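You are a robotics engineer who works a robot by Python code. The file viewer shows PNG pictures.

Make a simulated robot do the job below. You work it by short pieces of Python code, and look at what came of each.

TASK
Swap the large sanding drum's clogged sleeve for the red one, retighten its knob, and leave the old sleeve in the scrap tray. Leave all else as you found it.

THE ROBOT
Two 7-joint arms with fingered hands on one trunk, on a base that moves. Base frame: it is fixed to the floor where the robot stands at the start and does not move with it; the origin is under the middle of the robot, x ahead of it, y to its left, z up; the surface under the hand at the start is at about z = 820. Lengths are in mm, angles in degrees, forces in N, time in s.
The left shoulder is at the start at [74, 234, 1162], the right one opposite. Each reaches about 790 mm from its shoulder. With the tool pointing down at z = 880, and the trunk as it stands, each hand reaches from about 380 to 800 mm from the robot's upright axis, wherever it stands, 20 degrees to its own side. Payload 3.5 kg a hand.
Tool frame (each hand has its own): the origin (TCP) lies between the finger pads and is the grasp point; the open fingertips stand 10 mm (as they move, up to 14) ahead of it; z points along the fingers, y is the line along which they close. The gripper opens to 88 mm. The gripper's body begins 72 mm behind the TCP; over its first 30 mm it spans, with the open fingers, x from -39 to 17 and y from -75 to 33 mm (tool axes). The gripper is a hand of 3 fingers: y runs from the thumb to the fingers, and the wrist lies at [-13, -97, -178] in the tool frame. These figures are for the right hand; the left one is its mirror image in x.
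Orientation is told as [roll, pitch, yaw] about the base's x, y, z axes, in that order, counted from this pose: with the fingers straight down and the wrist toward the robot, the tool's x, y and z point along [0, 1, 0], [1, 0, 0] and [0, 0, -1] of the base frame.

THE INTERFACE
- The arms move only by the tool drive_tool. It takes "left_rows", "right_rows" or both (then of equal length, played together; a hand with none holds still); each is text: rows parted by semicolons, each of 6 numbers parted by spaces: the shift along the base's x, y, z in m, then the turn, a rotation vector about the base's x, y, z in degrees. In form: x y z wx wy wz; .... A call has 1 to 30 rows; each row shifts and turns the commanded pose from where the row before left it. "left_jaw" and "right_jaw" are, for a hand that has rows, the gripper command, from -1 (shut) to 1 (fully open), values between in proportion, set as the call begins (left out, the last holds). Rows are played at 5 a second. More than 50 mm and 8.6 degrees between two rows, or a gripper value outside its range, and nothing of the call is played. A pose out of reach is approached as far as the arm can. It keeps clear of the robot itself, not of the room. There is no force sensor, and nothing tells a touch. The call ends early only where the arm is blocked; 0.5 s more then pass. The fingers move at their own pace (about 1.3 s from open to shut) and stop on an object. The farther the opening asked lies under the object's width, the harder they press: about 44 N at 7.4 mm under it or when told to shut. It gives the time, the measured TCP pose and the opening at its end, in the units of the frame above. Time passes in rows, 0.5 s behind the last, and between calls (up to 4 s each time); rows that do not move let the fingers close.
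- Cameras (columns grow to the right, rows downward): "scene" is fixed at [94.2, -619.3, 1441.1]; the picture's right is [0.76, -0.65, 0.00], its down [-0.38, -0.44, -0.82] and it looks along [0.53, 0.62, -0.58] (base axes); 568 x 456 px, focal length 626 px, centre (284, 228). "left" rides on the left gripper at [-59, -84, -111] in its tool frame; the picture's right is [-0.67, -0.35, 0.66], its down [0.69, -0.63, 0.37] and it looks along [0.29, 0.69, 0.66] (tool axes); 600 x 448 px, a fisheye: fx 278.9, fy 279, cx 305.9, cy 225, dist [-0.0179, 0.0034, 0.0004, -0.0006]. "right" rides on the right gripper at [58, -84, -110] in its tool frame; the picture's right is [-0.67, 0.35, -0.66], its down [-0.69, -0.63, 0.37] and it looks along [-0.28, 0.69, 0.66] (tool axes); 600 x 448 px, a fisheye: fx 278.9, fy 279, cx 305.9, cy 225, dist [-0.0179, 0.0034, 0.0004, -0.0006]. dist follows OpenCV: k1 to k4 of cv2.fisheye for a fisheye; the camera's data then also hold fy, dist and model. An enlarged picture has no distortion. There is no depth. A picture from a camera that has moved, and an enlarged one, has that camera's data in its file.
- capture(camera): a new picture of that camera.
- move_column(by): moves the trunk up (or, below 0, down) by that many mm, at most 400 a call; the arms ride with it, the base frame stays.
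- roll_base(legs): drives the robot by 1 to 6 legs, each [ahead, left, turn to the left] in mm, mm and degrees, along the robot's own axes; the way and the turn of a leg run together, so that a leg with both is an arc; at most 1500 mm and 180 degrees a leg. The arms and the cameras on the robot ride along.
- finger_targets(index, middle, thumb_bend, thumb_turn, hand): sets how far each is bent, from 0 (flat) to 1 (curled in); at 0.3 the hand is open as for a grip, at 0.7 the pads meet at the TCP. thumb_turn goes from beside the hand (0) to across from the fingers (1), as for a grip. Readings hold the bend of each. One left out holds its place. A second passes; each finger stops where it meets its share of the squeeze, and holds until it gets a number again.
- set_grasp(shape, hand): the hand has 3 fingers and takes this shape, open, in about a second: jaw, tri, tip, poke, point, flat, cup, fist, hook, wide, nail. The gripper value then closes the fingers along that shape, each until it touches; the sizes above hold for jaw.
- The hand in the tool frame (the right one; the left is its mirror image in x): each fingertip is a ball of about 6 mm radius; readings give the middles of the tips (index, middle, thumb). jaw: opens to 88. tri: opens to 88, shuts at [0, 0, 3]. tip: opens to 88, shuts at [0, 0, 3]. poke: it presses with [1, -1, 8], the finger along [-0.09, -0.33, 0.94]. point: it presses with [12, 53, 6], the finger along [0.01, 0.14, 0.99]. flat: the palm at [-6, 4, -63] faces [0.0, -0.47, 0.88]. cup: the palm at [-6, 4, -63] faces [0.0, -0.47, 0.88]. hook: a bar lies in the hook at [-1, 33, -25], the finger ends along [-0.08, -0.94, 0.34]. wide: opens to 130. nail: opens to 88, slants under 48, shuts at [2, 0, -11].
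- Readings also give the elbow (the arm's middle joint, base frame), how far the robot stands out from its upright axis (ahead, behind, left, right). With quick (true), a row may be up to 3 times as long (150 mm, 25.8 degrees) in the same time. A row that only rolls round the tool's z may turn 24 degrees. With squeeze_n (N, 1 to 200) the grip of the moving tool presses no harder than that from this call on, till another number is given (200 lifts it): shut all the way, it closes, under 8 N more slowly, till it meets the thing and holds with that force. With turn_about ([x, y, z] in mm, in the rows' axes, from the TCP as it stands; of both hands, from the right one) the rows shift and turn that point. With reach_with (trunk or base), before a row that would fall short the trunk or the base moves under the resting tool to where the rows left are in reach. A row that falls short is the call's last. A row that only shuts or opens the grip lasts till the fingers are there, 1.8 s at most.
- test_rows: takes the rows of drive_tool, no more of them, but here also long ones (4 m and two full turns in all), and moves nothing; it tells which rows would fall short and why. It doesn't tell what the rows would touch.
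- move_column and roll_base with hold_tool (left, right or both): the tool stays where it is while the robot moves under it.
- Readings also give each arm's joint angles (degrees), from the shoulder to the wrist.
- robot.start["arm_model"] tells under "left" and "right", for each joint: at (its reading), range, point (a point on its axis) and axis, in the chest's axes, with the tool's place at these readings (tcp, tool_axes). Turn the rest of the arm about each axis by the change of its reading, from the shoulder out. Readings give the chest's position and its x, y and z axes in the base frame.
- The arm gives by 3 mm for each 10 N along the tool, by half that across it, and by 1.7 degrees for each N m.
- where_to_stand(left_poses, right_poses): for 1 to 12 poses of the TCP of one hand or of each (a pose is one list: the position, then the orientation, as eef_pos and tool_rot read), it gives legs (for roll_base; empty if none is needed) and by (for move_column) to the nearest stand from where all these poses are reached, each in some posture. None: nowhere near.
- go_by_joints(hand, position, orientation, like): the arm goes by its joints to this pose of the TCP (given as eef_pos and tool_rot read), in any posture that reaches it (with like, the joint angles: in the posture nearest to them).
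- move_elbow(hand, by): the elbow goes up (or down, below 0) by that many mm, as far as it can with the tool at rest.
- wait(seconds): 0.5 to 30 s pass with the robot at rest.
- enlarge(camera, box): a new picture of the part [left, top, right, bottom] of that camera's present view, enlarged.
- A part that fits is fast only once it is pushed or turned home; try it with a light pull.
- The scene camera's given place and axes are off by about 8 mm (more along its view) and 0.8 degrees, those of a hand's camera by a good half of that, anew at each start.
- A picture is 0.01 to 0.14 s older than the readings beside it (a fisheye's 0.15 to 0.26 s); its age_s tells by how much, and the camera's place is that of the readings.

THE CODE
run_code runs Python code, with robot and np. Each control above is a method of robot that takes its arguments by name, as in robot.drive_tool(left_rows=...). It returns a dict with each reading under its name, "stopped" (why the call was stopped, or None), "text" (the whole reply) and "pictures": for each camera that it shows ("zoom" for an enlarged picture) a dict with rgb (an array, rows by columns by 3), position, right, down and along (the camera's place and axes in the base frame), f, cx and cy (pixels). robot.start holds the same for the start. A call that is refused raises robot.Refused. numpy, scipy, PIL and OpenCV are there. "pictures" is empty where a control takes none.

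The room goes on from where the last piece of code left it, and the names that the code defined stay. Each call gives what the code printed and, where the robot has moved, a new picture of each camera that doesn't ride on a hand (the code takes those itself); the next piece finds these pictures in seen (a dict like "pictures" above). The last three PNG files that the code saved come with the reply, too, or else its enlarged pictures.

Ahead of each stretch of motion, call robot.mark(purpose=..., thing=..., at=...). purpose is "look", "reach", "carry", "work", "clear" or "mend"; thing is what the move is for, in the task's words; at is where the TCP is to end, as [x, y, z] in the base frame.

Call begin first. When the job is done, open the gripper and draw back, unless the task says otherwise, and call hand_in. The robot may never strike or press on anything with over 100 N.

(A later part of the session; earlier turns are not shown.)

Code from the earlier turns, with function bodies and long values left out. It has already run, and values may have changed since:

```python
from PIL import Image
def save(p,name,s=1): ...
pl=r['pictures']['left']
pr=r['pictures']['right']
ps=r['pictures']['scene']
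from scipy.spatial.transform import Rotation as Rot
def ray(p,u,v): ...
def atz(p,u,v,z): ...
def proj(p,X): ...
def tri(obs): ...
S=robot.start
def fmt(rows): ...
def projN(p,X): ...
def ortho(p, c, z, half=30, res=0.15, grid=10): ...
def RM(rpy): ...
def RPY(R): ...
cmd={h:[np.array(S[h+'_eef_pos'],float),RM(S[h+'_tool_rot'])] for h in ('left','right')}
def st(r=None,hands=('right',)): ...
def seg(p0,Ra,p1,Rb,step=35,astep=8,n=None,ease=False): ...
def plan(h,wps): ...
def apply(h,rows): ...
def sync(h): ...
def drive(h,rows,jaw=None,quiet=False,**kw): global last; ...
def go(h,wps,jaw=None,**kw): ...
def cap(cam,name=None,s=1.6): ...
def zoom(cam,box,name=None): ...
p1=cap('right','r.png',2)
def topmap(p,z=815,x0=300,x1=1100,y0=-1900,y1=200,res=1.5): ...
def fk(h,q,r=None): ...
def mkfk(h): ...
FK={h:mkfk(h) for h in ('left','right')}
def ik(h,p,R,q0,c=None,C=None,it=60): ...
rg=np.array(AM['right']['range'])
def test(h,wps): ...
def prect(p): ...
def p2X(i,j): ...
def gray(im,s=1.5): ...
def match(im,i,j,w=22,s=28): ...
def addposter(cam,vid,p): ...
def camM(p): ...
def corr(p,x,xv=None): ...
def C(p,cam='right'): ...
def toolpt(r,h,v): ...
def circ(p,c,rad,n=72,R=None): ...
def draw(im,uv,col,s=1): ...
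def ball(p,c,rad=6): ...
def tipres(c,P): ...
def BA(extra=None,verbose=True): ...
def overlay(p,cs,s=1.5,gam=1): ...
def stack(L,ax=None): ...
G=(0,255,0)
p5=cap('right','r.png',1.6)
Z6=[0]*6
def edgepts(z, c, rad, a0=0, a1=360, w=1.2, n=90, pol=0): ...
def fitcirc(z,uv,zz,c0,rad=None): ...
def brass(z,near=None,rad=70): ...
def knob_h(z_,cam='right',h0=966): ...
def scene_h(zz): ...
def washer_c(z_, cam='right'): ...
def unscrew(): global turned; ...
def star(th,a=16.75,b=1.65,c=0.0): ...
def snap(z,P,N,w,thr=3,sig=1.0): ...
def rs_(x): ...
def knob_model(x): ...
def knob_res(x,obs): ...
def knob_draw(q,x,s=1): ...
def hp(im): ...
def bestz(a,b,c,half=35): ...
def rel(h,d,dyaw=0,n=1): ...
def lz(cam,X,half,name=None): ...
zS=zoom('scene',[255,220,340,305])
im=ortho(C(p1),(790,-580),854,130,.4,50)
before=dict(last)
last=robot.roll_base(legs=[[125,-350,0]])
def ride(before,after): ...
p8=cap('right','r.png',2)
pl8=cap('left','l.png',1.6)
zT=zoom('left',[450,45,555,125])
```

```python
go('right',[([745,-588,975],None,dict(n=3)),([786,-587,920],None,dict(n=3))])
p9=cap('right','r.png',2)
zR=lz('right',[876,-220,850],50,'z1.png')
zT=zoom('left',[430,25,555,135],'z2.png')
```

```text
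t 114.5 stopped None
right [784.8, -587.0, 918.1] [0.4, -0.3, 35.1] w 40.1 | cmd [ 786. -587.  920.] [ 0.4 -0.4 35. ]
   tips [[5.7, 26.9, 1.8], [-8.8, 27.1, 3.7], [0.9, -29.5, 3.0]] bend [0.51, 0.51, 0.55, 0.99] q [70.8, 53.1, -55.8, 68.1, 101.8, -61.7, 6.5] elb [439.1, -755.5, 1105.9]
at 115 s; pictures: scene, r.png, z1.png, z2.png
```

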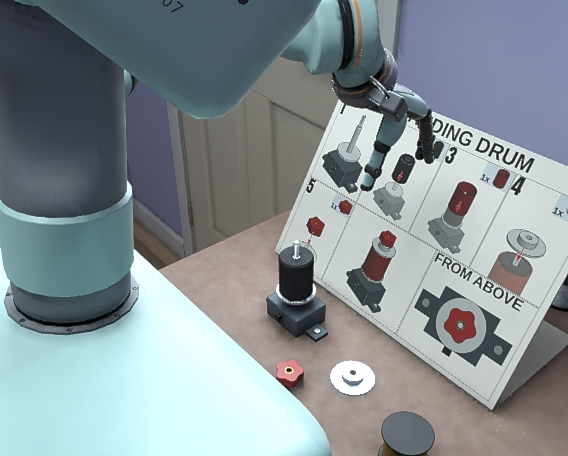

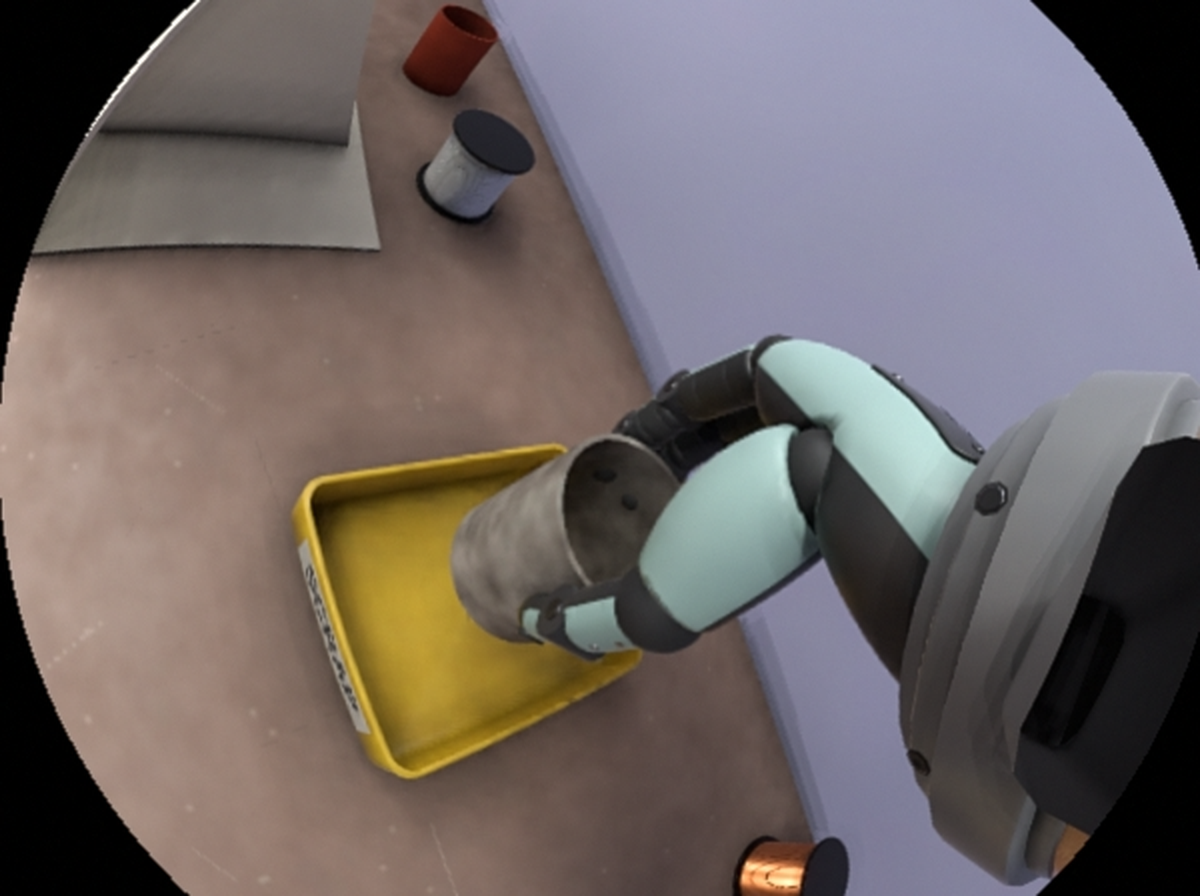

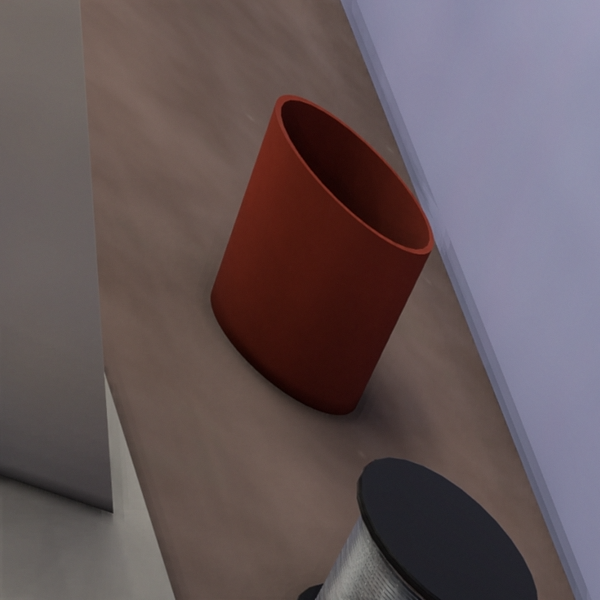

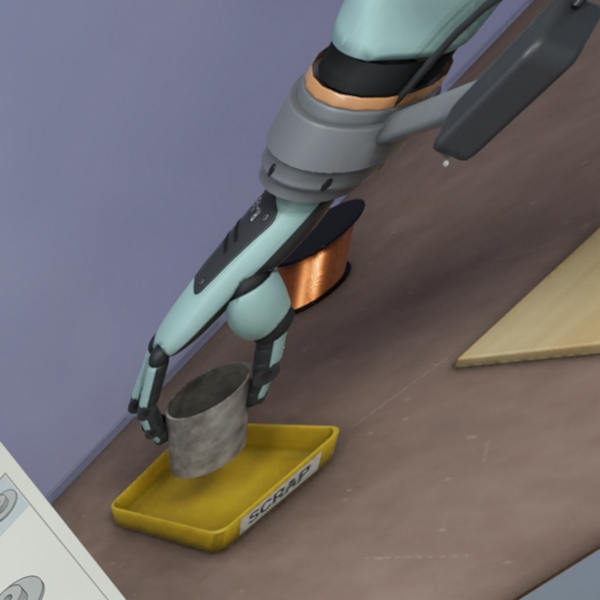

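```python
zR9=zR
go('right',[([786,-587,880],None,dict(n=2)),([786,-587,866.5],None,dict(n=2))])
robot.mark(purpose='clear',thing='clogged sleeve',at=[786,-587,930])
drive('right',[Z6],jaw=0.6)
p10=cap('right','r.png',1.6)
zT=zoom('left',[430,25,555,135],'z2.png')
# red sleeve and surroundings
q=C(zR9)
top=np.array([(285,96),(276,112),(300,160),(345,210),(390,243),(422,254),(434,236),(410,190),(365,140),(320,107)])
for h in (878,880,882): print(h,fitcirc(q,top,h,np.array([876,-220.])))
print(fitcirc(q,np.array([(211,298),(225,330),(260,368),(300,398),(335,414),(353,411)]),820,np.array([876,-220.])))
q=C(p9)
print('spool top',fitcirc(q,np.array([(453,125),(468,110),(500,117),(530,143),(533,163),(520,175),(490,170),(462,150)])/2,870,np.array([866,-345.])),'foot',fitcirc(q,np.array([(418,175),(428,203),(455,220),(478,223),(490,215)])/2,820,np.array([866,-345.])))
for n,(u,v) in dict(footR=(380,248),footL=(356,103),strut=(348,147),wall1=(560,180),wall2=(645,385),wall3=(490,25)).items(): print(n,atz(q,u/2,v/2,822))
```

```text
t 115.8 stopped None
right [782.5, -586.8, 866.1] [0.4, -0.4, 35.1] w 40.2 | cmd [ 786.  -587.   866.5] [ 0.4 -0.4 35. ]
   tips [[4.0, 27.9, 3.6], [-8.8, 27.1, 3.7], [0.9, -29.5, 3.0]] bend [0.51, 0.51, 0.55, 1.0] q [66.5, 49.5, -55.7, 64.2, 98.4, -56.4, 1.8] elb [438.8, -750.8, 1078.3]
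t 117.2 stopped None
right [782.6, -587.1, 866.1] [0.4, -0.4, 35.1] w 71.6 | cmd [ 786.  -587.   866.5] [ 0.4 -0.4 35. ]
   tips [[5.0, 41.0, 3.9], [-10.2, 41.5, 4.0], [0.2, -43.4, 3.1]] bend [0.38, 0.38, 0.37, 0.98] q [66.5, 49.5, -55.7, 64.3, 98.4, -56.4, 1.9] elb [438.8, -750.8, 1078.3]
878 (array([ 875.36, -205.47,   26.43]), np.float64(0.20091296563930072), 10)
880 (array([ 872.81, -210.35,   26.09]), np.float64(0.19829937298947264), 10)
882 (array([ 870.26, -215.23,   25.76]), np.float64(0.195697524460698), 10)
(array([ 875.3 , -205.44,   26.96]), np.float64(0.1458055836235541), 6)
spool top (array([ 859.02, -354.24,   28.06]), np.float64(1.3631085609817646), 8) foot (array([ 863.32, -347.36,   28.07]), np.float64(0.03450957888907524), 5)
footR [ 798.11 -403.87  822.  ]
footL [ 800.25 -271.5   822.  ]
strut [ 789.47 -321.59  822.  ]
wall1 [ 970.13 -310.3   822.  ]
wall2 [ 965.55 -496.17  822.  ]
wall3 [974.99 -57.95 822.  ]
at 117 s; pictures: scene, r.png, z2.png
```

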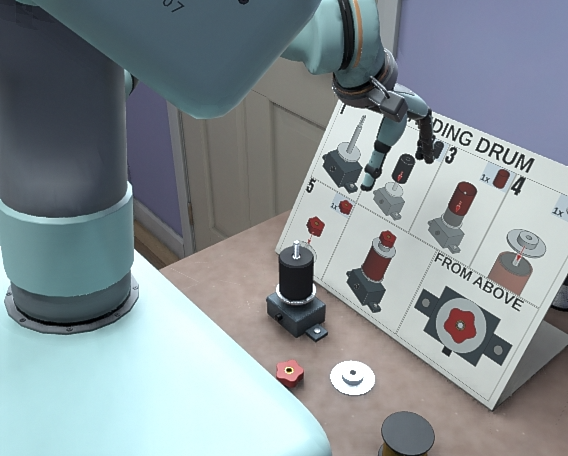

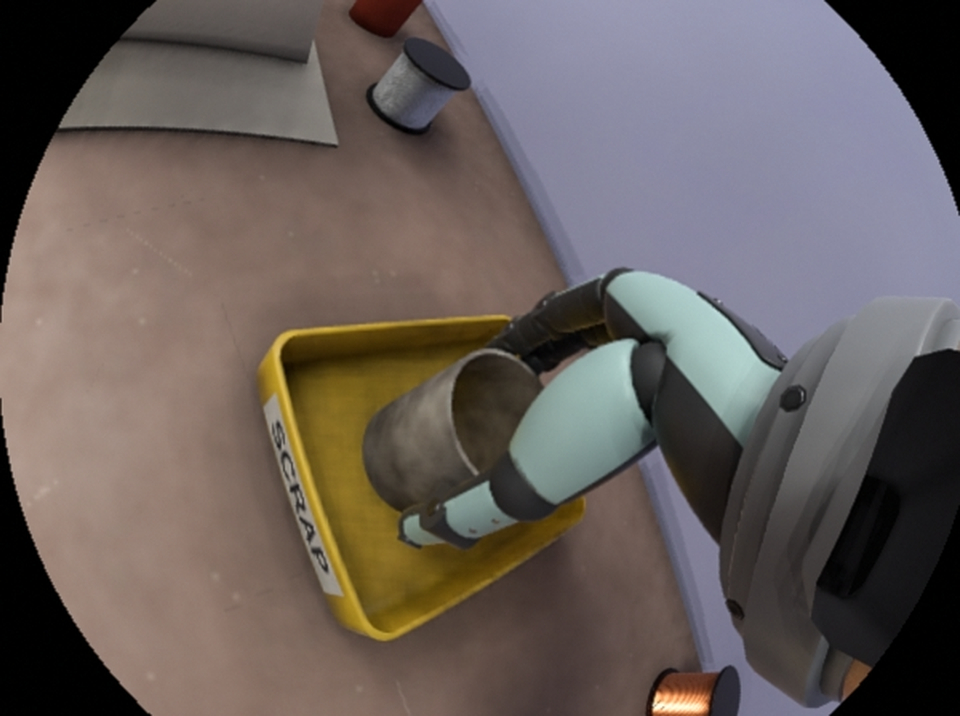

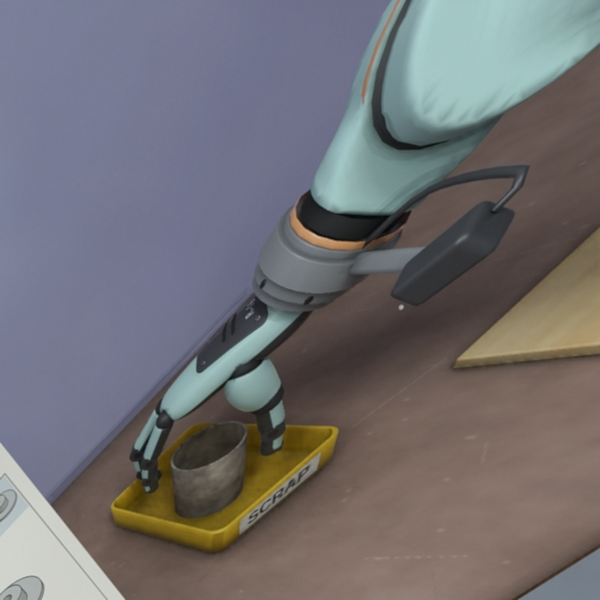

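```python
def aty(p,u,v,y):
    d=ray(p,u,v); o=np.array(p['position']); return o+d*(y-o[1])/d[1]
for p,uvs in ((C(p9),[(174,73.5),(180,40),(187,1)]),(C(p8),[(225,126),(237,94)]),(C(zR9),[(113,512),(80,1)])):
    print([aty(p,u,v,-322).round() for u,v in uvs])
for yaw in (45,70,90):
    r=robot.where_to_stand(right_poses=[[873,-210,868,0,0,yaw],[873,-480,930,0,0,yaw]]); print(yaw,r['text'][:300].replace('\n',' '))
print(last['robot x, y, heading'],last['chest position'],last['chest axes'],last['trunk travel left (down, up)'],last['stands out'])
zz=zoom('right',[0,0,300,200],'z1.png')
zz=zoom('left',[300,250,600,448],'z2.png')
```

```text
[array([ 789., -322.,  822.]), array([ 776., -322.,  872.]), array([ 760., -322.,  920.])]
[array([ 789., -322.,  826.]), array([ 767., -322.,  902.])]
[array([ 789., -322.,  823.]), array([ 759., -322.,  924.])]
45 legs: [[0.0, -75.0, 0.0], [0.0, 0.0, 90.0]] by: 0.0
70 legs: [[0.0, -150.0, 0.0], [0.0, 0.0, 90.0]] by: 0.0
90 legs: [[0.0, -150.0, 0.0], [0.0, 0.0, 90.0]] by: 0.0
[121.8, -352.8, -0.2] [141.0, -350.2, 1152.6] [[0.9905, -0.002, -0.1375], [0.0021, 1.0, 0.0003], [0.1375, -0.0006, 0.9905]] [-230.0, 224.0] [717.0, 230.0, 474.0, 468.0]
at 117 s; pictures: scene, z1.png, z2.png
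```

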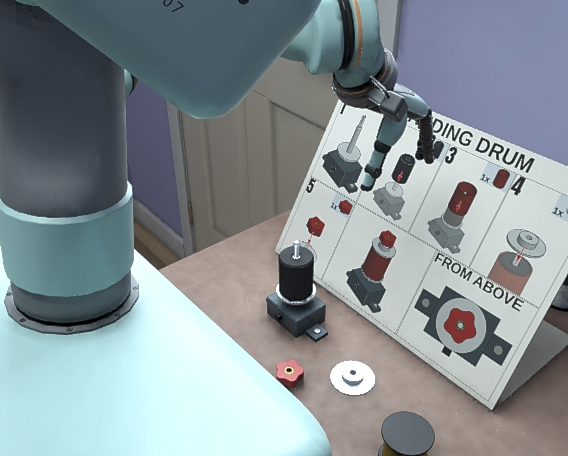

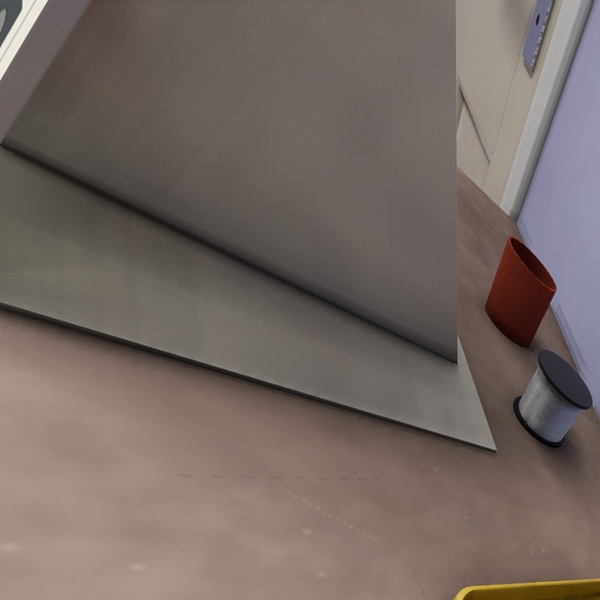

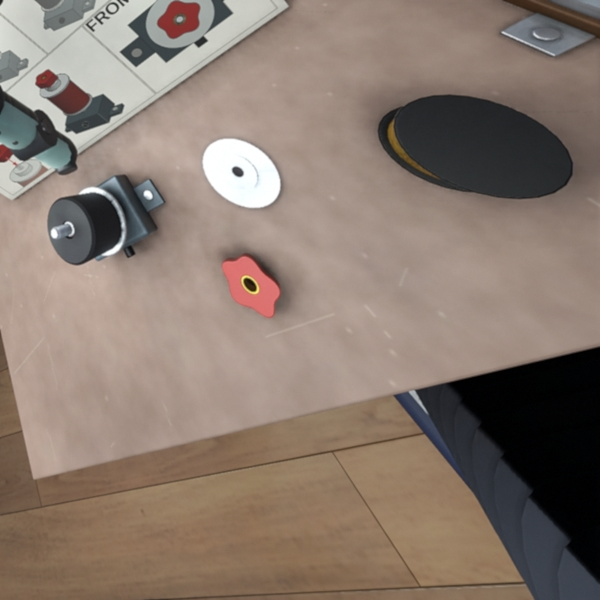

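```python
rows=[]
for zz in (60,200):
    ims=[]
    for p in (C(pr),C(pl,'left'),C(p1),C(p5)):
        im=ortho(p,(150,-100),zz,450,2.0,100); ims.append((255*(im/255.)**.7).astype(np.uint8))
    rows.append(np.hstack(ims))
Image.fromarray(np.vstack(rows)).save('o.png')
im=topmap(C(pr),z=200,x0=100,x1=700,y0=-1700,y1=300,res=1.5); im0=topmap(C(pr),z=0,x0=100,x1=700,y0=-1700,y1=300,res=1.5)
Image.fromarray(np.vstack([im,im0])).save('z1.png')
```

```text
at 117 s; pictures: o.png, z1.png
```

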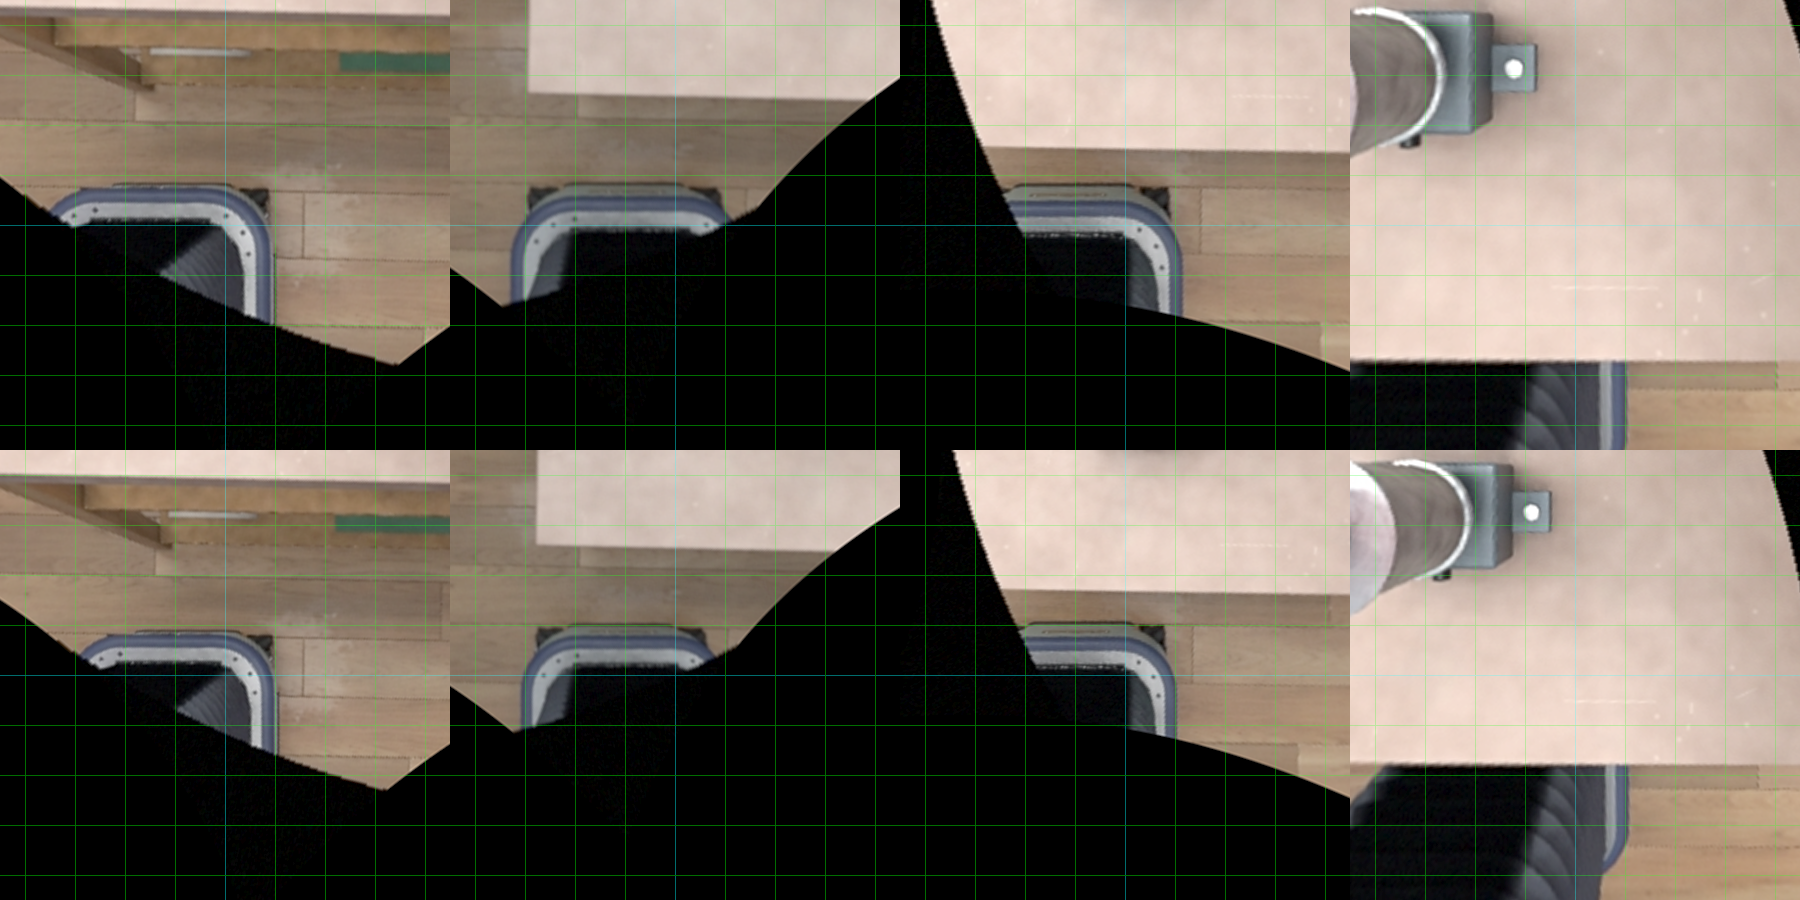

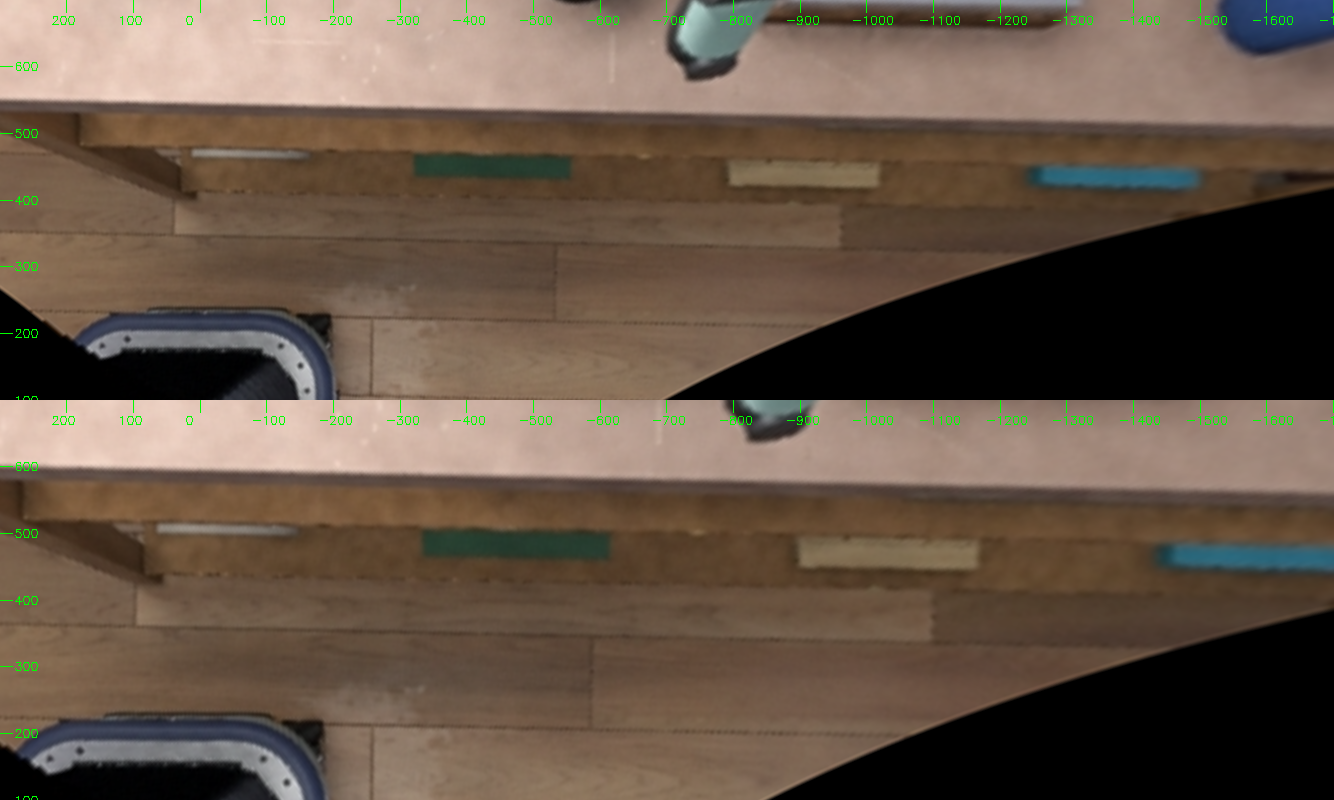

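```python
def rectd(P,o,a,b):
    la,lb=np.linalg.norm(a),np.linalg.norm(b); a=a/la;b=b/lb; d=P-o
    return np.linalg.norm(d-np.outer(np.clip(d@a,0,la),a)-np.outer(np.clip(d@b,0,lb),b),axis=1)
def cyld(P,c,r,z1):
    return np.hypot(np.maximum(np.linalg.norm(P[:,:2]-c,axis=1)-r,0),np.maximum(P[:,2]-z1,0))
A_=np.array
def obst(P):
    return dict(poster=rectd(P,A_([609,-408,825.]),A_([0,421.,0]),A_([149,0,261.]))-3,strut=rectd(P,A_([789,-323,822.]),A_([0,252.,0]),A_([-62,0,210.]))-2,
      wall=968-P[:,0],bench=np.where(P[:,0]>380,P[:,2]-820,999),spool=cyld(P,A_([862,-349]),29,872),old=cyld(P,A_([783,-587]),27,884),copper=cyld(P,A_([880,-800]),29,875),drum=cyld(P,A_([535,-122]),30,957),gold=cyld(P,A_([478,-372]),30,875))
HAND=A_([[0,50,0,9],[0,-50,0,10],[0,52,-25,13],[0,-50,-30,13],[-5,40,-55,20],[0,-35,-60,22],[-8,0,-80,24],[-10,-30,-105,30],[-12,-55,-135,44],[-12,-75,-156,44],[58,-84,-110,22],[62,-100,-130,22],[66,-118,-150,22],[30,-75,-130,15],[45,-125,-185,12]],float)
def chest(bx,by,th,dz=0):
    Rz=Rot.from_euler('z',th,degrees=True).as_matrix(); return A_([bx,by,0])+Rz@A_([18,0,1152+dz]),Rz@Rot.from_euler('y',7.9,degrees=True).as_matrix()
def body(q,c,Cc,p=None,R=None):
    x,Rq,pts,axs=FK['right'](q); pts=c+pts@Cc.T; axs=axs@Cc.T
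    if p is None: p=c+Cc@x; R=Cc@Rq
    t=np.linspace(0,1,9)[:,None]; W=p+R@A_([-13,-97,-178.])
    P=np.vstack([pts[1]+t*(pts[3]-pts[1]),pts[3]+t*(W-pts[3]),W+axs[5]*30,W-axs[5]*30,p+HAND[:,:3]@R.T]); r=np.r_[np.full(9,62),np.linspace(60,46,9),45,45,HAND[:,3]]
    return P,r
def clear(q,c,Cc,p=None,R=None,skip=()):
    P,r=body(q,c,Cc,p,R); o=obst(P); d={k:(v-r) for k,v in o.items() if k not in skip}; k=min(d,key=lambda k:d[k].min()); return d[k].min(),k,int(d[k].argmin())
def toolR(yaw,alpha=0,beta=0): return RM([0,0,yaw])@Rot.from_euler('y',alpha,degrees=True).as_matrix()@Rot.from_euler('x',beta,degrees=True).as_matrix()
RS=A_([873,-210,866.])
import time; t0=time.time(); res=[]
seeds=[[70,50,-55,60,100,-60,0],[20,90,-20,40,90,-80,0],[40,120,-40,40,100,-90,0],[0,70,10,50,60,-100,30],[90,100,-90,40,120,-70,-30],[-20,90,30,50,80,-90,0]]
for th,bx in ((60,110),(75,135),(90,160)):
  for by in (-450,-550,-650,-750):
    c,Cc=chest(bx,by,th)
    for yaw in (45,60,75,90):
        best=None
        for s0 in seeds:
            q,e=ik('right',RS,toolR(yaw),s0,c,Cc,it=30)
            if q is None or q[3]<20: continue
            cl=clear(q,c,Cc,RS,toolR(yaw)); m=np.min(np.minimum(q-rg[:,0],rg[:,1]-q))
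            if best is None or cl[0]>best[0][0]: best=(cl,q,e,m)
        if best: res.append((th,bx,by,yaw,best))
np.set_printoptions(precision=0,suppress=True,linewidth=200)
for r in sorted(res,key=lambda r:-r[4][0][0])[:20]: print(r[:4],round(r[4][0][0]),r[4][0][1:],r[4][1],r[4][2],round(r[4][3]))
print(time.time()-t0)
```

```text
(90, 160, -450, 60) -12 ('poster', 15) [ 28. 119. -93.  90.  55.  18.  63.] [ 677. -387. 1267.] 28
(90, 160, -550, 60) -18 ('poster', 14) [  73.  110. -120.   80.  155.  -11.  -26.] [ 689. -461. 1232.] 9
(90, 160, -550, 75) -21 ('poster', 13) [ -9.  62.  37.  72.  93. -74.  -3.] [ 673. -524. 1022.] 57
(90, 160, -550, 90) -24 ('poster', 12) [ -7.  66.  32.  62. 109. -77. -23.] [ 682. -510. 1040.] 55
(90, 160, -650, 75) -24 ('poster', 13) [ 15.  67.  17.  53.  91. -70.  -4.] [ 675. -527. 1040.] 51
(75, 135, -450, 60) -25 ('poster', 14) [  68.  104. -105.   80.  142.  -16.  -19.] [ 678. -468. 1216.] 22
(90, 160, -450, 45) -27 ('poster', 15) [ 28. 121. -90.  95. 119.   6.  18.] [ 674. -388. 1274.] 26
(75, 135, -450, 75) -27 ('poster', 13) [ 20.  99. -48.  71. 152. -33. -39.] [ 681. -487. 1179.] 12
(90, 160, -550, 45) -28 ('poster', 15) [ 45. 111. -89.  85.  82. -15.  62.] [ 689. -463. 1234.] 36
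(90, 160, -650, 60) -29 ('poster', 14) [  65.   96. -103.   63.  136.  -21.    0.] [ 686. -496. 1192.] 28
(75, 135, -550, 75) -31 ('poster', 13) [ 27.  66.  -0.  56.  96. -69.  -8.] [ 665. -518. 1044.] 54
(75, 135, -450, 45) -31 ('poster', 15) [  72.  104. -108.   85.   86.  -18.   49.] [ 677. -468. 1221.] 39
(90, 160, -650, 90) -31 ('poster', 12) [ 22.  74.  -2.  40. 117. -69. -30.] [ 681. -507. 1074.] 38
(75, 135, -550, 60) -32 ('poster', 14) [ 70.  89. -99.  66. 127. -25.   2.] [ 681. -499. 1183.] 37
(75, 135, -450, 90) -32 ('poster', 12) [ 18.  93. -38.  61. 158. -51. -51.] [ 683. -481. 1150.] 6
(90, 160, -450, 75) -34 ('poster', 12) [-27.  55.  49.  81. 100. -75.  -8.] [ 654. -506. 1024.] 39
(90, 160, -650, 45) -37 ('poster', 14) [  72.   96. -109.   68.  100.  -24.   51.] [ 684. -491. 1200.] 38
(90, 160, -450, 90) -38 ('poster', 12) [-25.  59.  48.  73. 114. -82. -26.] [ 664. -490. 1034.] 41
(75, 135, -550, 90) -38 ('poster', 12) [ 58.  82. -79.  44. 164. -53. -50.] [ 679. -483. 1139.] 0
(75, 135, -550, 45) -40 ('poster', 14) [  76.   89. -105.   71.   95.  -27.   48.] [ 680. -494. 1192.] 42
2.8461265563964844
at 117 s; pictures: none, as the robot has not moved
```

```python
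from scipy.optimize import minimize
FOOT=A_([[235,130],[235,-130],[225,192],[225,-192],[-235,130],[-235,-130],[-225,192],[-225,-192],[150,207],[150,-207],[-150,207],[-150,-207]],float)
def footx(bx,th): 
    t=np.radians(th); return bx+FOOT[:,0]*np.cos(t)-FOOT[:,1]*np.sin(t)
def angles(R):
    # yaw of closing axis, lean about it, and slope of the closing axis
    yv=R[:,1]; yaw=np.degrees(np.arctan2(yv[1],yv[0])); beta=np.degrees(np.arcsin(yv[2])); alpha=np.degrees(np.arctan2(R[2,0],-R[2,2])); return yaw,alpha,beta
def solve(x0,amax,bmax,dzr=(0,0),zt=864,thr=(0,120)):
    sc=A_([50]*7+[100,100,50,100,30.])
    def un(x): x=x*sc; return x[:7],x[7],x[8],x[9],x[10],x[11]
    def ev(x):
        q,bx,by,th,dz,m=un(x); c,Cc=chest(bx,by,th,dz); xx,Rq,_,_=FK['right'](q); return c+Cc@xx,Cc@Rq,q,c,Cc
    def eq(x): return (ev(x)[0]-[873,-210,zt])/50
    def iq(x):
        p,R,q,c,Cc=ev(x); _,bx,by,th,dz,m=un(x); P,r=body(q,c,Cc,p,R); o=obst(P); yaw,a,b=angles(R)
        return np.r_[np.concatenate([(o[k]-r-m*(.5 if k in('bench','spool') else 1)) for k in ('poster','strut','wall','bench','spool','old')])/50,(372-footx(bx,th))/50,(amax-a)/50,(amax+a)/50,(bmax-b)/20,(bmax+b)/20]
    lo=np.r_[rg[:,0]+15,-100,-1200,thr[0],dzr[0],-100]; hi=np.r_[rg[:,1]-15,300,0,thr[1],dzr[1]+1e-3,200]; lo[3]=28
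    s=minimize(lambda x:-x[11],np.clip(x0,lo,hi)/sc,jac=lambda x:-np.eye(12)[11],constraints=[dict(type='eq',fun=eq),dict(type='ineq',fun=iq)],bounds=list(zip(lo/sc,hi/sc)),method='SLSQP',options=dict(maxiter=60,ftol=1e-4))
    p,R,q,c,Cc=ev(s.x); ok=np.abs(eq(s.x)).max()<.02 and iq(s.x).min()>-.03
    return ok,s.x*sc,A_(angles(R)),body(q,c,Cc)[0][8]
t0=time.time()
starts=[[-9,62,37,72,93,-74,-3,160,-550,90,0,0],[28,119,-93,90,55,18,63,160,-450,90,0,0],[65,96,-103,63,136,-21,0,160,-650,90,0,0],[27,66,0,56,96,-69,-8,100,-550,60,0,0]]
for amax,bmax,dzr in ((0.5,0.5,(0,0)),(0.5,0.5,(-100,200)),(30,2,(0,0)),(50,2,(0,0)),(70,2,(0,0)),(50,2,(-100,200)),(50,15,(0,0))):
    print(amax,bmax,dzr)
    for s0 in starts:
        ok,x,an,e=solve(A_(s0,float),amax,bmax,dzr)
        if ok: print('   ',x[:7],'base',x[7:11],'clear',round(x[11]),'yaw,a,b',an,'elb',e)
print(time.time()-t0)
```

```text
0.5 0.5 (0, 0)
    [ -4.  70.  23.  63. 105. -67. -14.] base [ 165. -587.   90.    0.] clear -13 yaw,a,b [83.  0.  1.] elb [ 691. -531. 1051.]
    [ 12. 115. -96.  77.  34.  61.  34.] base [ 165. -371.   90.    0.] clear 12 yaw,a,b [93. -1. -1.] elb [ 690. -304. 1249.]
    [ 46. 115. -98.  88. 149.  -5. -18.] base [ 165. -512.   90.    0.] clear -16 yaw,a,b [55. -0. -1.] elb [ 690. -441. 1248.]
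    [ -38.   63.   60.   28.  149. -129.  -72.] base [ 145. -286.   98.    0.] clear -42 yaw,a,b [127.   0.   0.] elb [ 659. -286. 1083.]
0.5 0.5 (-100, 200)
    [ -6.  76.  32.  69. 106. -79.   2.] base [ 165. -594.   90. -100.] clear 4 yaw,a,b [79.  0.  1.] elb [ 702. -538.  990.]
    [ -7.  95. -65.  63.  30.  47.  42.] base [ 165. -399.   90.  118.] clear 18 yaw,a,b [91. -1. -1.] elb [ 707. -346. 1265.]
    [-17.  91. -32.  74. 149.  -3. -34.] base [ 165. -482.   90.  120.] clear -7 yaw,a,b [59. -0. -0.] elb [ 707. -439. 1258.]
    [-11.  60.   9.  28. 149. -79. -87.] base [ 165. -367.   90.  178.] clear -13 yaw,a,b [109.  -1.  -1.] elb [ 669. -349. 1184.]
30 2 (0, 0)
    [ -3.  68.  18.  62. 104. -48.  24.] base [ 165. -631.   90.    0.] clear 17 yaw,a,b [44. 30.  2.] elb [ 688. -574. 1043.]
    [ 15. 115. -95.  76.  29.  60.  29.] base [ 165. -382.   90.    0.] clear 14 yaw,a,b [103.  -5.  -2.] elb [ 689. -314. 1250.]
    [  63.  117. -114.   88.  149.   -7.  -20.] base [ 165. -493.   90.    0.] clear -13 yaw,a,b [56. -0. -2.] elb [ 689. -435. 1249.]
    [ -3.  68.  24.  57. 127. -72. -86.] base [ 165. -597.   90.    0.] clear 6 yaw,a,b [135. -30.   2.] elb [ 688. -540. 1042.]
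50 2 (0, 0)
    [ -0.  69.  14.  61. 102. -43.  29.] base [ 165. -651.   90.    0.] clear 23 yaw,a,b [39. 34.  2.] elb [ 688. -583. 1041.]
    [ 15. 115. -95.  76.  29.  60.  29.] base [ 165. -382.   90.    0.] clear 14 yaw,a,b [103.  -5.  -2.] elb [ 689. -314. 1250.]
    [  63.  117. -114.   88.  149.   -7.  -20.] base [ 165. -493.   90.    0.] clear -13 yaw,a,b [56. -0. -2.] elb [ 689. -435. 1249.]
    [ -3.  68.  16.  62. 125. -51. -97.] base [ 165. -639.   90.    0.] clear 22 yaw,a,b [133. -41.   2.] elb [ 688. -582. 1041.]
70 2 (0, 0)
    [ -0.  69.  14.  61. 102. -43.  29.] base [ 165. -651.   90.    0.] clear 23 yaw,a,b [39. 34.  2.] elb [ 688. -583. 1041.]
    [ 15. 115. -95.  76.  29.  60.  29.] base [ 165. -382.   90.    0.] clear 14 yaw,a,b [103.  -5.  -2.] elb [ 689. -314. 1250.]
    [  63.  117. -114.   88.  149.   -7.  -20.] base [ 165. -493.   90.    0.] clear -13 yaw,a,b [56. -0. -2.] elb [ 689. -435. 1249.]
    [ -3.  68.  17.  63. 125. -51. -96.] base [ 165. -639.   90.    0.] clear 22 yaw,a,b [133. -41.   2.] elb [ 687. -582. 1040.]
50 2 (-100, 200)
    [ -4.  74.  30.  68. 101. -66.  36.] base [ 165. -632.   90. -100.] clear 28 yaw,a,b [47. 26.  2.] elb [ 698. -574.  976.]
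    [ -7.  95. -64.  63.  27.  48.  34.] base [ 165. -395.   90.  120.] clear 20 yaw,a,b [100.  -5.  -2.] elb [ 707. -342. 1267.]
    [-18.  91. -31.  73. 149.  -5. -34.] base [ 165. -473.   90.  124.] clear -4 yaw,a,b [59. -0. -2.] elb [ 707. -433. 1260.]
    [ -5.  74.  28.  68. 119. -64. -75.] base [ 165. -641.   90. -100.] clear 35 yaw,a,b [131. -38.   2.] elb [ 699. -585.  977.]
50 15 (0, 0)
    [ -5.  76.   1.  57. 148. -32. -25.] base [ 165. -640.   90.    0.] clear 33 yaw,a,b [54. 30. 15.] elb [ 697. -582. 1070.]
    [  35.  116. -102.   74.   -6.   56.   39.] base [ 165. -385.   90.    0.] clear 22 yaw,a,b [123.  -5. -15.] elb [ 689. -320. 1250.]
    [  57.  121. -113.   87.  149.  -23.   -7.] base [ 165. -417.   90.    0.] clear 4 yaw,a,b [ 48.   0. -15.] elb [ 683. -374. 1262.]
    [ -5.  76.   0.  57. 149. -32. -25.] base [ 165. -641.   90.    0.] clear 33 yaw,a,b [54. 30. 15.] elb [ 697. -582. 1070.]
14.00377893447876
at 117 s; pictures: none, as the robot has not moved
```

```python
np.set_printoptions(precision=2,suppress=True,linewidth=200)
def body(q,c,Cc,p=None,R=None):
    x,Rq,pts,axs=FK['right'](q); pts=c+pts@Cc.T; axs=axs@Cc.T
    if p is None: p=c+Cc@x; R=Cc@Rq
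    t=np.linspace(0,1,9)[:,None]; W=p+R@A_([-13,-97,-178.])
    P=np.vstack([pts[1]+t*(pts[3]-pts[1]),pts[3]+t*(W-pts[3]),W+axs[5]*25,W-axs[5]*25,p+HAND[:,:3]@R.T]); r=np.r_[np.full(9,52),[50,46,44,42,40,40,40,40,40],40,40,HAND[:,3]]
    return P,r
HAND=A_([[0,50,0,9],[0,-50,0,10],[0,52,-25,13],[0,-50,-30,13],[-5,40,-55,20],[0,-35,-60,22],[-8,0,-80,22],[-10,-30,-105,26],[-12,-55,-135,38],[-12,-75,-156,38],[58,-84,-110,18],[62,-100,-126,20],[66,-116,-142,20],[30,-75,-130,12],[45,-125,-175,10]],float)
def cur(r=None):
    r=r or last; return A_(r['right_joint angles']),A_(r['chest position']),A_(r['chest axes']).T,A_(r['right_eef_pos']),RM(r['right_tool_rot'])
zz=zoom('left',[440,0,600,200]); q_=C(zz,'left'); P,r=body(*cur())
im=overlay(q_,[],1.6)
for p,rr in zip(P,r):
    if (p-q_['position'])@q_['along']>80: draw(im,ball(q_,p,rr),G,1.6)
Image.fromarray(im).save('z1.png')
q_=C(ps,'scene'); P,r=body(*cur(S)); im=overlay(q_,[],2)
for p,rr in zip(P,r): draw(im,ball(q_,p,rr),G,2)
Image.fromarray(im).save('z2.png')
q_=C(zS,'scene')
```

```text
at 117 s; pictures: z1.png, z2.png
```

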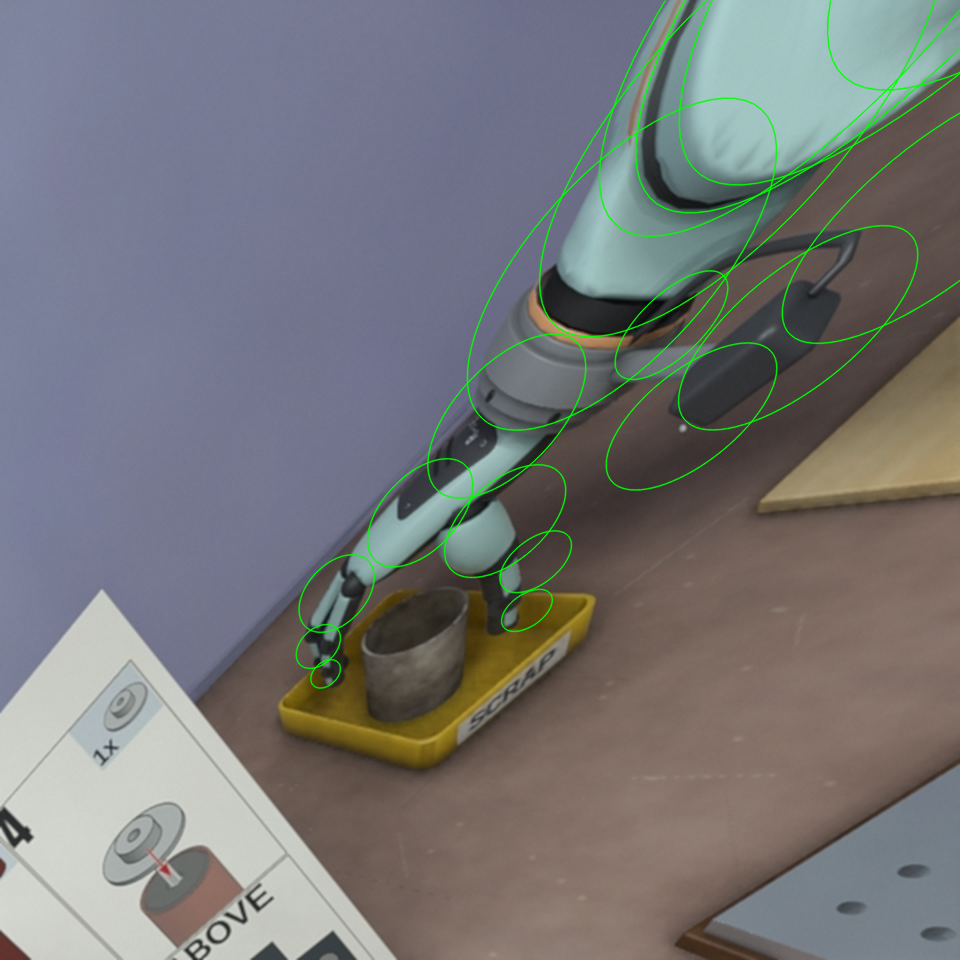

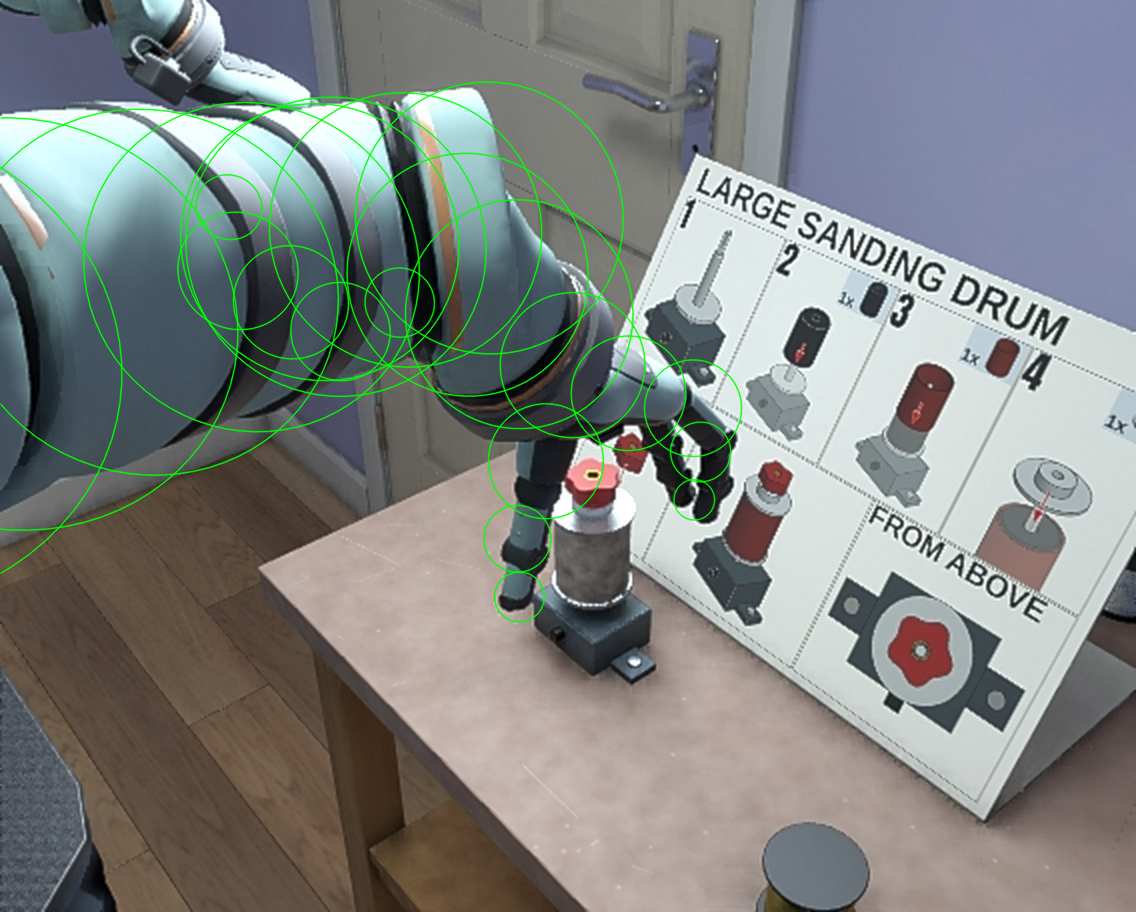

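```python
def swivel_family(p,R,q0,c,Cc,steps=25,ds=4):
    # walk along the arm's self-motion both ways
    q,_=ik('right',p,R,q0,c,Cc); out=[]
    if q is None: return out
    for sg in (1,-1):
        qq=q.copy(); prev=None
        for k in range(steps):
            x,Rq,pts,axs=FK['right'](qq); J=np.vstack([np.cross(axs,x-pts).T/200,axs.T]); n=np.linalg.svd(J)[2][-1]
            if prev is None: n*=sg*np.sign(n[2])
            elif n@prev<0: n=-n
            prev=n
            if k or sg==1: out.append((sg*k,qq.copy()))
            q2,_=ik('right',p,R,qq+n*ds*2,c,Cc,it=8)
            if q2 is None or np.abs(q2-qq).max()<.5: break
            qq=q2
    return [o[1] for o in sorted(out,key=lambda o:o[0])]
PATH=[A_([873,-210,864.]),A_([873,-225,905.]),A_([873,-280,932.])]
def score(bx,by,th,yaw,al,be,dz=0,path=PATH):
    c,Cc=chest(bx,by,th,dz); R=toolR(yaw,al,be); out=[]; q0=[0,69,14,61,102,-43,29]
    for p in path:
        fam=swivel_family(p,R,q0,c,Cc,steps=10,ds=5)
        if not fam: return None
        cl=[clear(q,c,Cc,p,R,skip=('bench',)) for q in fam]; k=int(np.argmax([x[0] for x in cl])); good=[body(q,c,Cc)[0][8][2] for q,x in zip(fam,cl) if x[0]>12]
        out.append((round(cl[k][0]),cl[k][1],cl[k][2],(round(min(good)),round(max(good))) if good else None,round(fam[k][3])))
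    return out
t0=time.time(); res=[]
for by in (-620,-680,-740):
  for yaw in (30,45,60):
    for al in (30,40,50):
      for be in (0,10):
        s=score(160,by,90,yaw,al,be)
        if s: res.append((min(x[0] for x in s),by,yaw,al,be,s))
for r in sorted(res,key=lambda r:-r[0])[:22]: print(r)
print(time.time()-t0)
```

```text
(20, -620, 45, 30, 0, [(24, 'poster', 13, (992, 1120), 59), (24, 'wall', 24, (983, 1171), 65), (20, 'poster', 32, (960, 1196), 71)])
(19, -620, 45, 40, 0, [(19, 'wall', 24, (980, 1094), 52), (19, 'wall', 24, (974, 1129), 59), (19, 'wall', 24, (962, 1153), 67)])
(19, -680, 45, 30, 0, [(19, 'poster', 13, (1017, 1100), 45), (24, 'poster', 14, (1007, 1155), 54), (20, 'poster', 32, (975, 1188), 65)])
(19, -680, 45, 40, 0, [(19, 'wall', 24, (1008, 1084), 37), (19, 'wall', 24, (997, 1118), 48), (19, 'wall', 24, (978, 1147), 60)])
(18, -620, 30, 50, 0, [(18, 'wall', 24, (933, 1090), 64), (18, 'wall', 24, (935, 1124), 70), (18, 'wall', 24, (929, 1147), 77)])
(18, -680, 30, 50, 0, [(18, 'wall', 24, (953, 1083), 54), (18, 'wall', 24, (952, 1119), 62), (18, 'wall', 24, (941, 1146), 72)])
(18, -740, 30, 50, 0, [(18, 'wall', 24, (994, 1069), 37), (18, 'wall', 24, (983, 1109), 50), (18, 'wall', 24, (960, 1140), 64)])
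(16, -620, 30, 40, 10, [(16, 'wall', 24, (983, 1119), 56), (16, 'wall', 24, (975, 1156), 62), (16, 'wall', 24, (962, 1181), 69)])
(16, -680, 30, 40, 10, [(16, 'wall', 24, (1005, 1105), 42), (16, 'wall', 24, (1001, 1141), 52), (16, 'wall', 24, (977, 1173), 63)])
(13, -620, 30, 50, 10, [(13, 'wall', 24, (970, 1081), 50), (13, 'wall', 24, (969, 1112), 58), (13, 'wall', 24, (957, 1135), 66)])
(13, -680, 30, 50, 10, [(13, 'wall', 24, (1002, 1068), 35), (13, 'wall', 24, (990, 1101), 47), (13, 'wall', 24, (972, 1130), 59)])
(12, -620, 30, 30, 10, [(12, 'poster', 13, (1037, 1052), 59), (14, 'poster', 14, (1026, 1196), 66), (19, 'wall', 24, (970, 1218), 71)])
(12, -620, 30, 40, 0, [(21, 'wall', 24, (950, 1135), 68), (21, 'wall', 24, (953, 1173), 73), (12, 'poster', 32, (937, 1197), 80)])
(12, -620, 45, 50, 0, [(14, 'wall', 18, (1043, 1060), 42), (13, 'wall', 18, (1089, 1089), 52), (12, 'wall', 18, None, 61)])
(12, -680, 30, 40, 0, [(21, 'wall', 24, (964, 1122), 58), (21, 'wall', 24, (964, 1159), 65), (12, 'poster', 32, (948, 1193), 74)])
(12, -680, 45, 50, 0, [(14, 'wall', 18, (1042, 1053), 21), (12, 'wall', 18, None, 40), (12, 'wall', 18, None, 54)])
(12, -740, 30, 40, 0, [(21, 'wall', 24, (997, 1101), 42), (21, 'wall', 24, (990, 1138), 53), (12, 'poster', 32, (965, 1179), 67)])
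(7, -680, 30, 30, 10, [(7, 'poster', 13, None, 46), (11, 'poster', 14, None, 54), (19, 'wall', 24, (983, 1209), 66)])
(4, -620, 60, 30, 0, [(5, 'wall', 18, None, 39), (4, 'wall', 18, None, 48), (4, 'wall', 18, None, 58)])
(2, -620, 45, 30, 10, [(2, 'poster', 12, None, 43), (11, 'wall', 18, None, 51), (11, 'wall', 18, None, 60)])
(-1, -620, 30, 30, 0, [(15, 'poster', 14, (982, 1060), 71), (8, 'poster', 32, None, 76), (-1, 'poster', 32, None, 82)])
(-1, -680, 30, 30, 0, [(14, 'poster', 14, (1015, 1064), 60), (8, 'poster', 32, None, 67), (-1, 'poster', 32, None, 74)])
7.614110946655273
at 117 s; pictures: none, as the robot has not moved
```

```python
robot.mark(purpose='clear',thing='clogged sleeve',at=[790,-590,950])
go('right',[([785,-587,915],None,dict(n=2)),([790,-590,950],[0,0,40],dict(n=1))],quiet=True)
zT=zoom('left',[430,25,555,135],'z2.png')
def leg(a,b):
    th=np.radians(b[2]-a[2]); d=Rot.from_euler('z',-np.radians(a[2])-th/2).apply([b[0]-a[0],b[1]-a[1],0])
    k=1 if abs(th)<1e-6 else (th/2)/np.sin(th/2)
    return [round(float(d[0]*k),1),round(float(d[1]*k),1),round(float(b[2]-a[2]),1)]
b0=last['robot x, y, heading']; b1=[62,-490,42]; b2=[158,-640,90]
print(leg(b0,b1),leg(b1,b2))
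robot.mark(purpose='reach',thing='red sleeve',at=[873,-210,864])
last=robot.roll_base(legs=[leg(b0,b1),leg(b1,b2)],hold_tool='right'); print(last['text'])
p11=cap('right','r.png',1.6)
```

```text
[-107.3, -109.4, 42.2] [-100.9, -153.2, 48.0]
time: 129.1
left_eef_pos: [147.0, -107.3, 1090.9]
left_tool_rot: [0.1, 0.2, 71.4]
left_width: 87.6
left_shape: jaw
left_bend: [0.3, 0.3, 0.3, 0.97]
left_fingertips: [[-5.2, 49.2, 2.3], [9.1, 49.4, 3.1], [-1.1, -50.4, 1.4]]
left_joint angles: [95.0, 62.0, -59.2, 123.8, 108.1, -114.1, 118.8]
left_elbow: [-181.6, -158.0, 1223.7]
right_eef_pos: [788.8, -584.3, 948.9]
right_tool_rot: [0.2, 0.0, 40.7]
right_width: 71.3
right_shape: jaw
right_bend: [0.38, 0.38, 0.38, 0.98]
right_fingertips: [[5.0, 41.0, 3.9], [-10.2, 41.5, 4.0], [0.9, -42.3, 3.3]]
right_joint angles: [53.9, 141.9, -102.0, 113.4, 142.3, -8.3, -19.0]
right_elbow: [538.9, -765.5, 1325.5]
trunk travel left (down, up): [-228.0, 226.0]
robot x, y, heading: [109.7, -588.8, 71.2]
stands out: [529.0, 257.0, 472.0, 689.0]
chest position: [115.9, -572.4, 1151.5]
chest axes: [[0.3168, 0.9384, -0.138], [-0.9474, 0.3201, 0.0014], [0.0455, 0.1303, 0.9904]]
cut short: leg 2
at 129 s; pictures: scene, z2.png, r.png
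```

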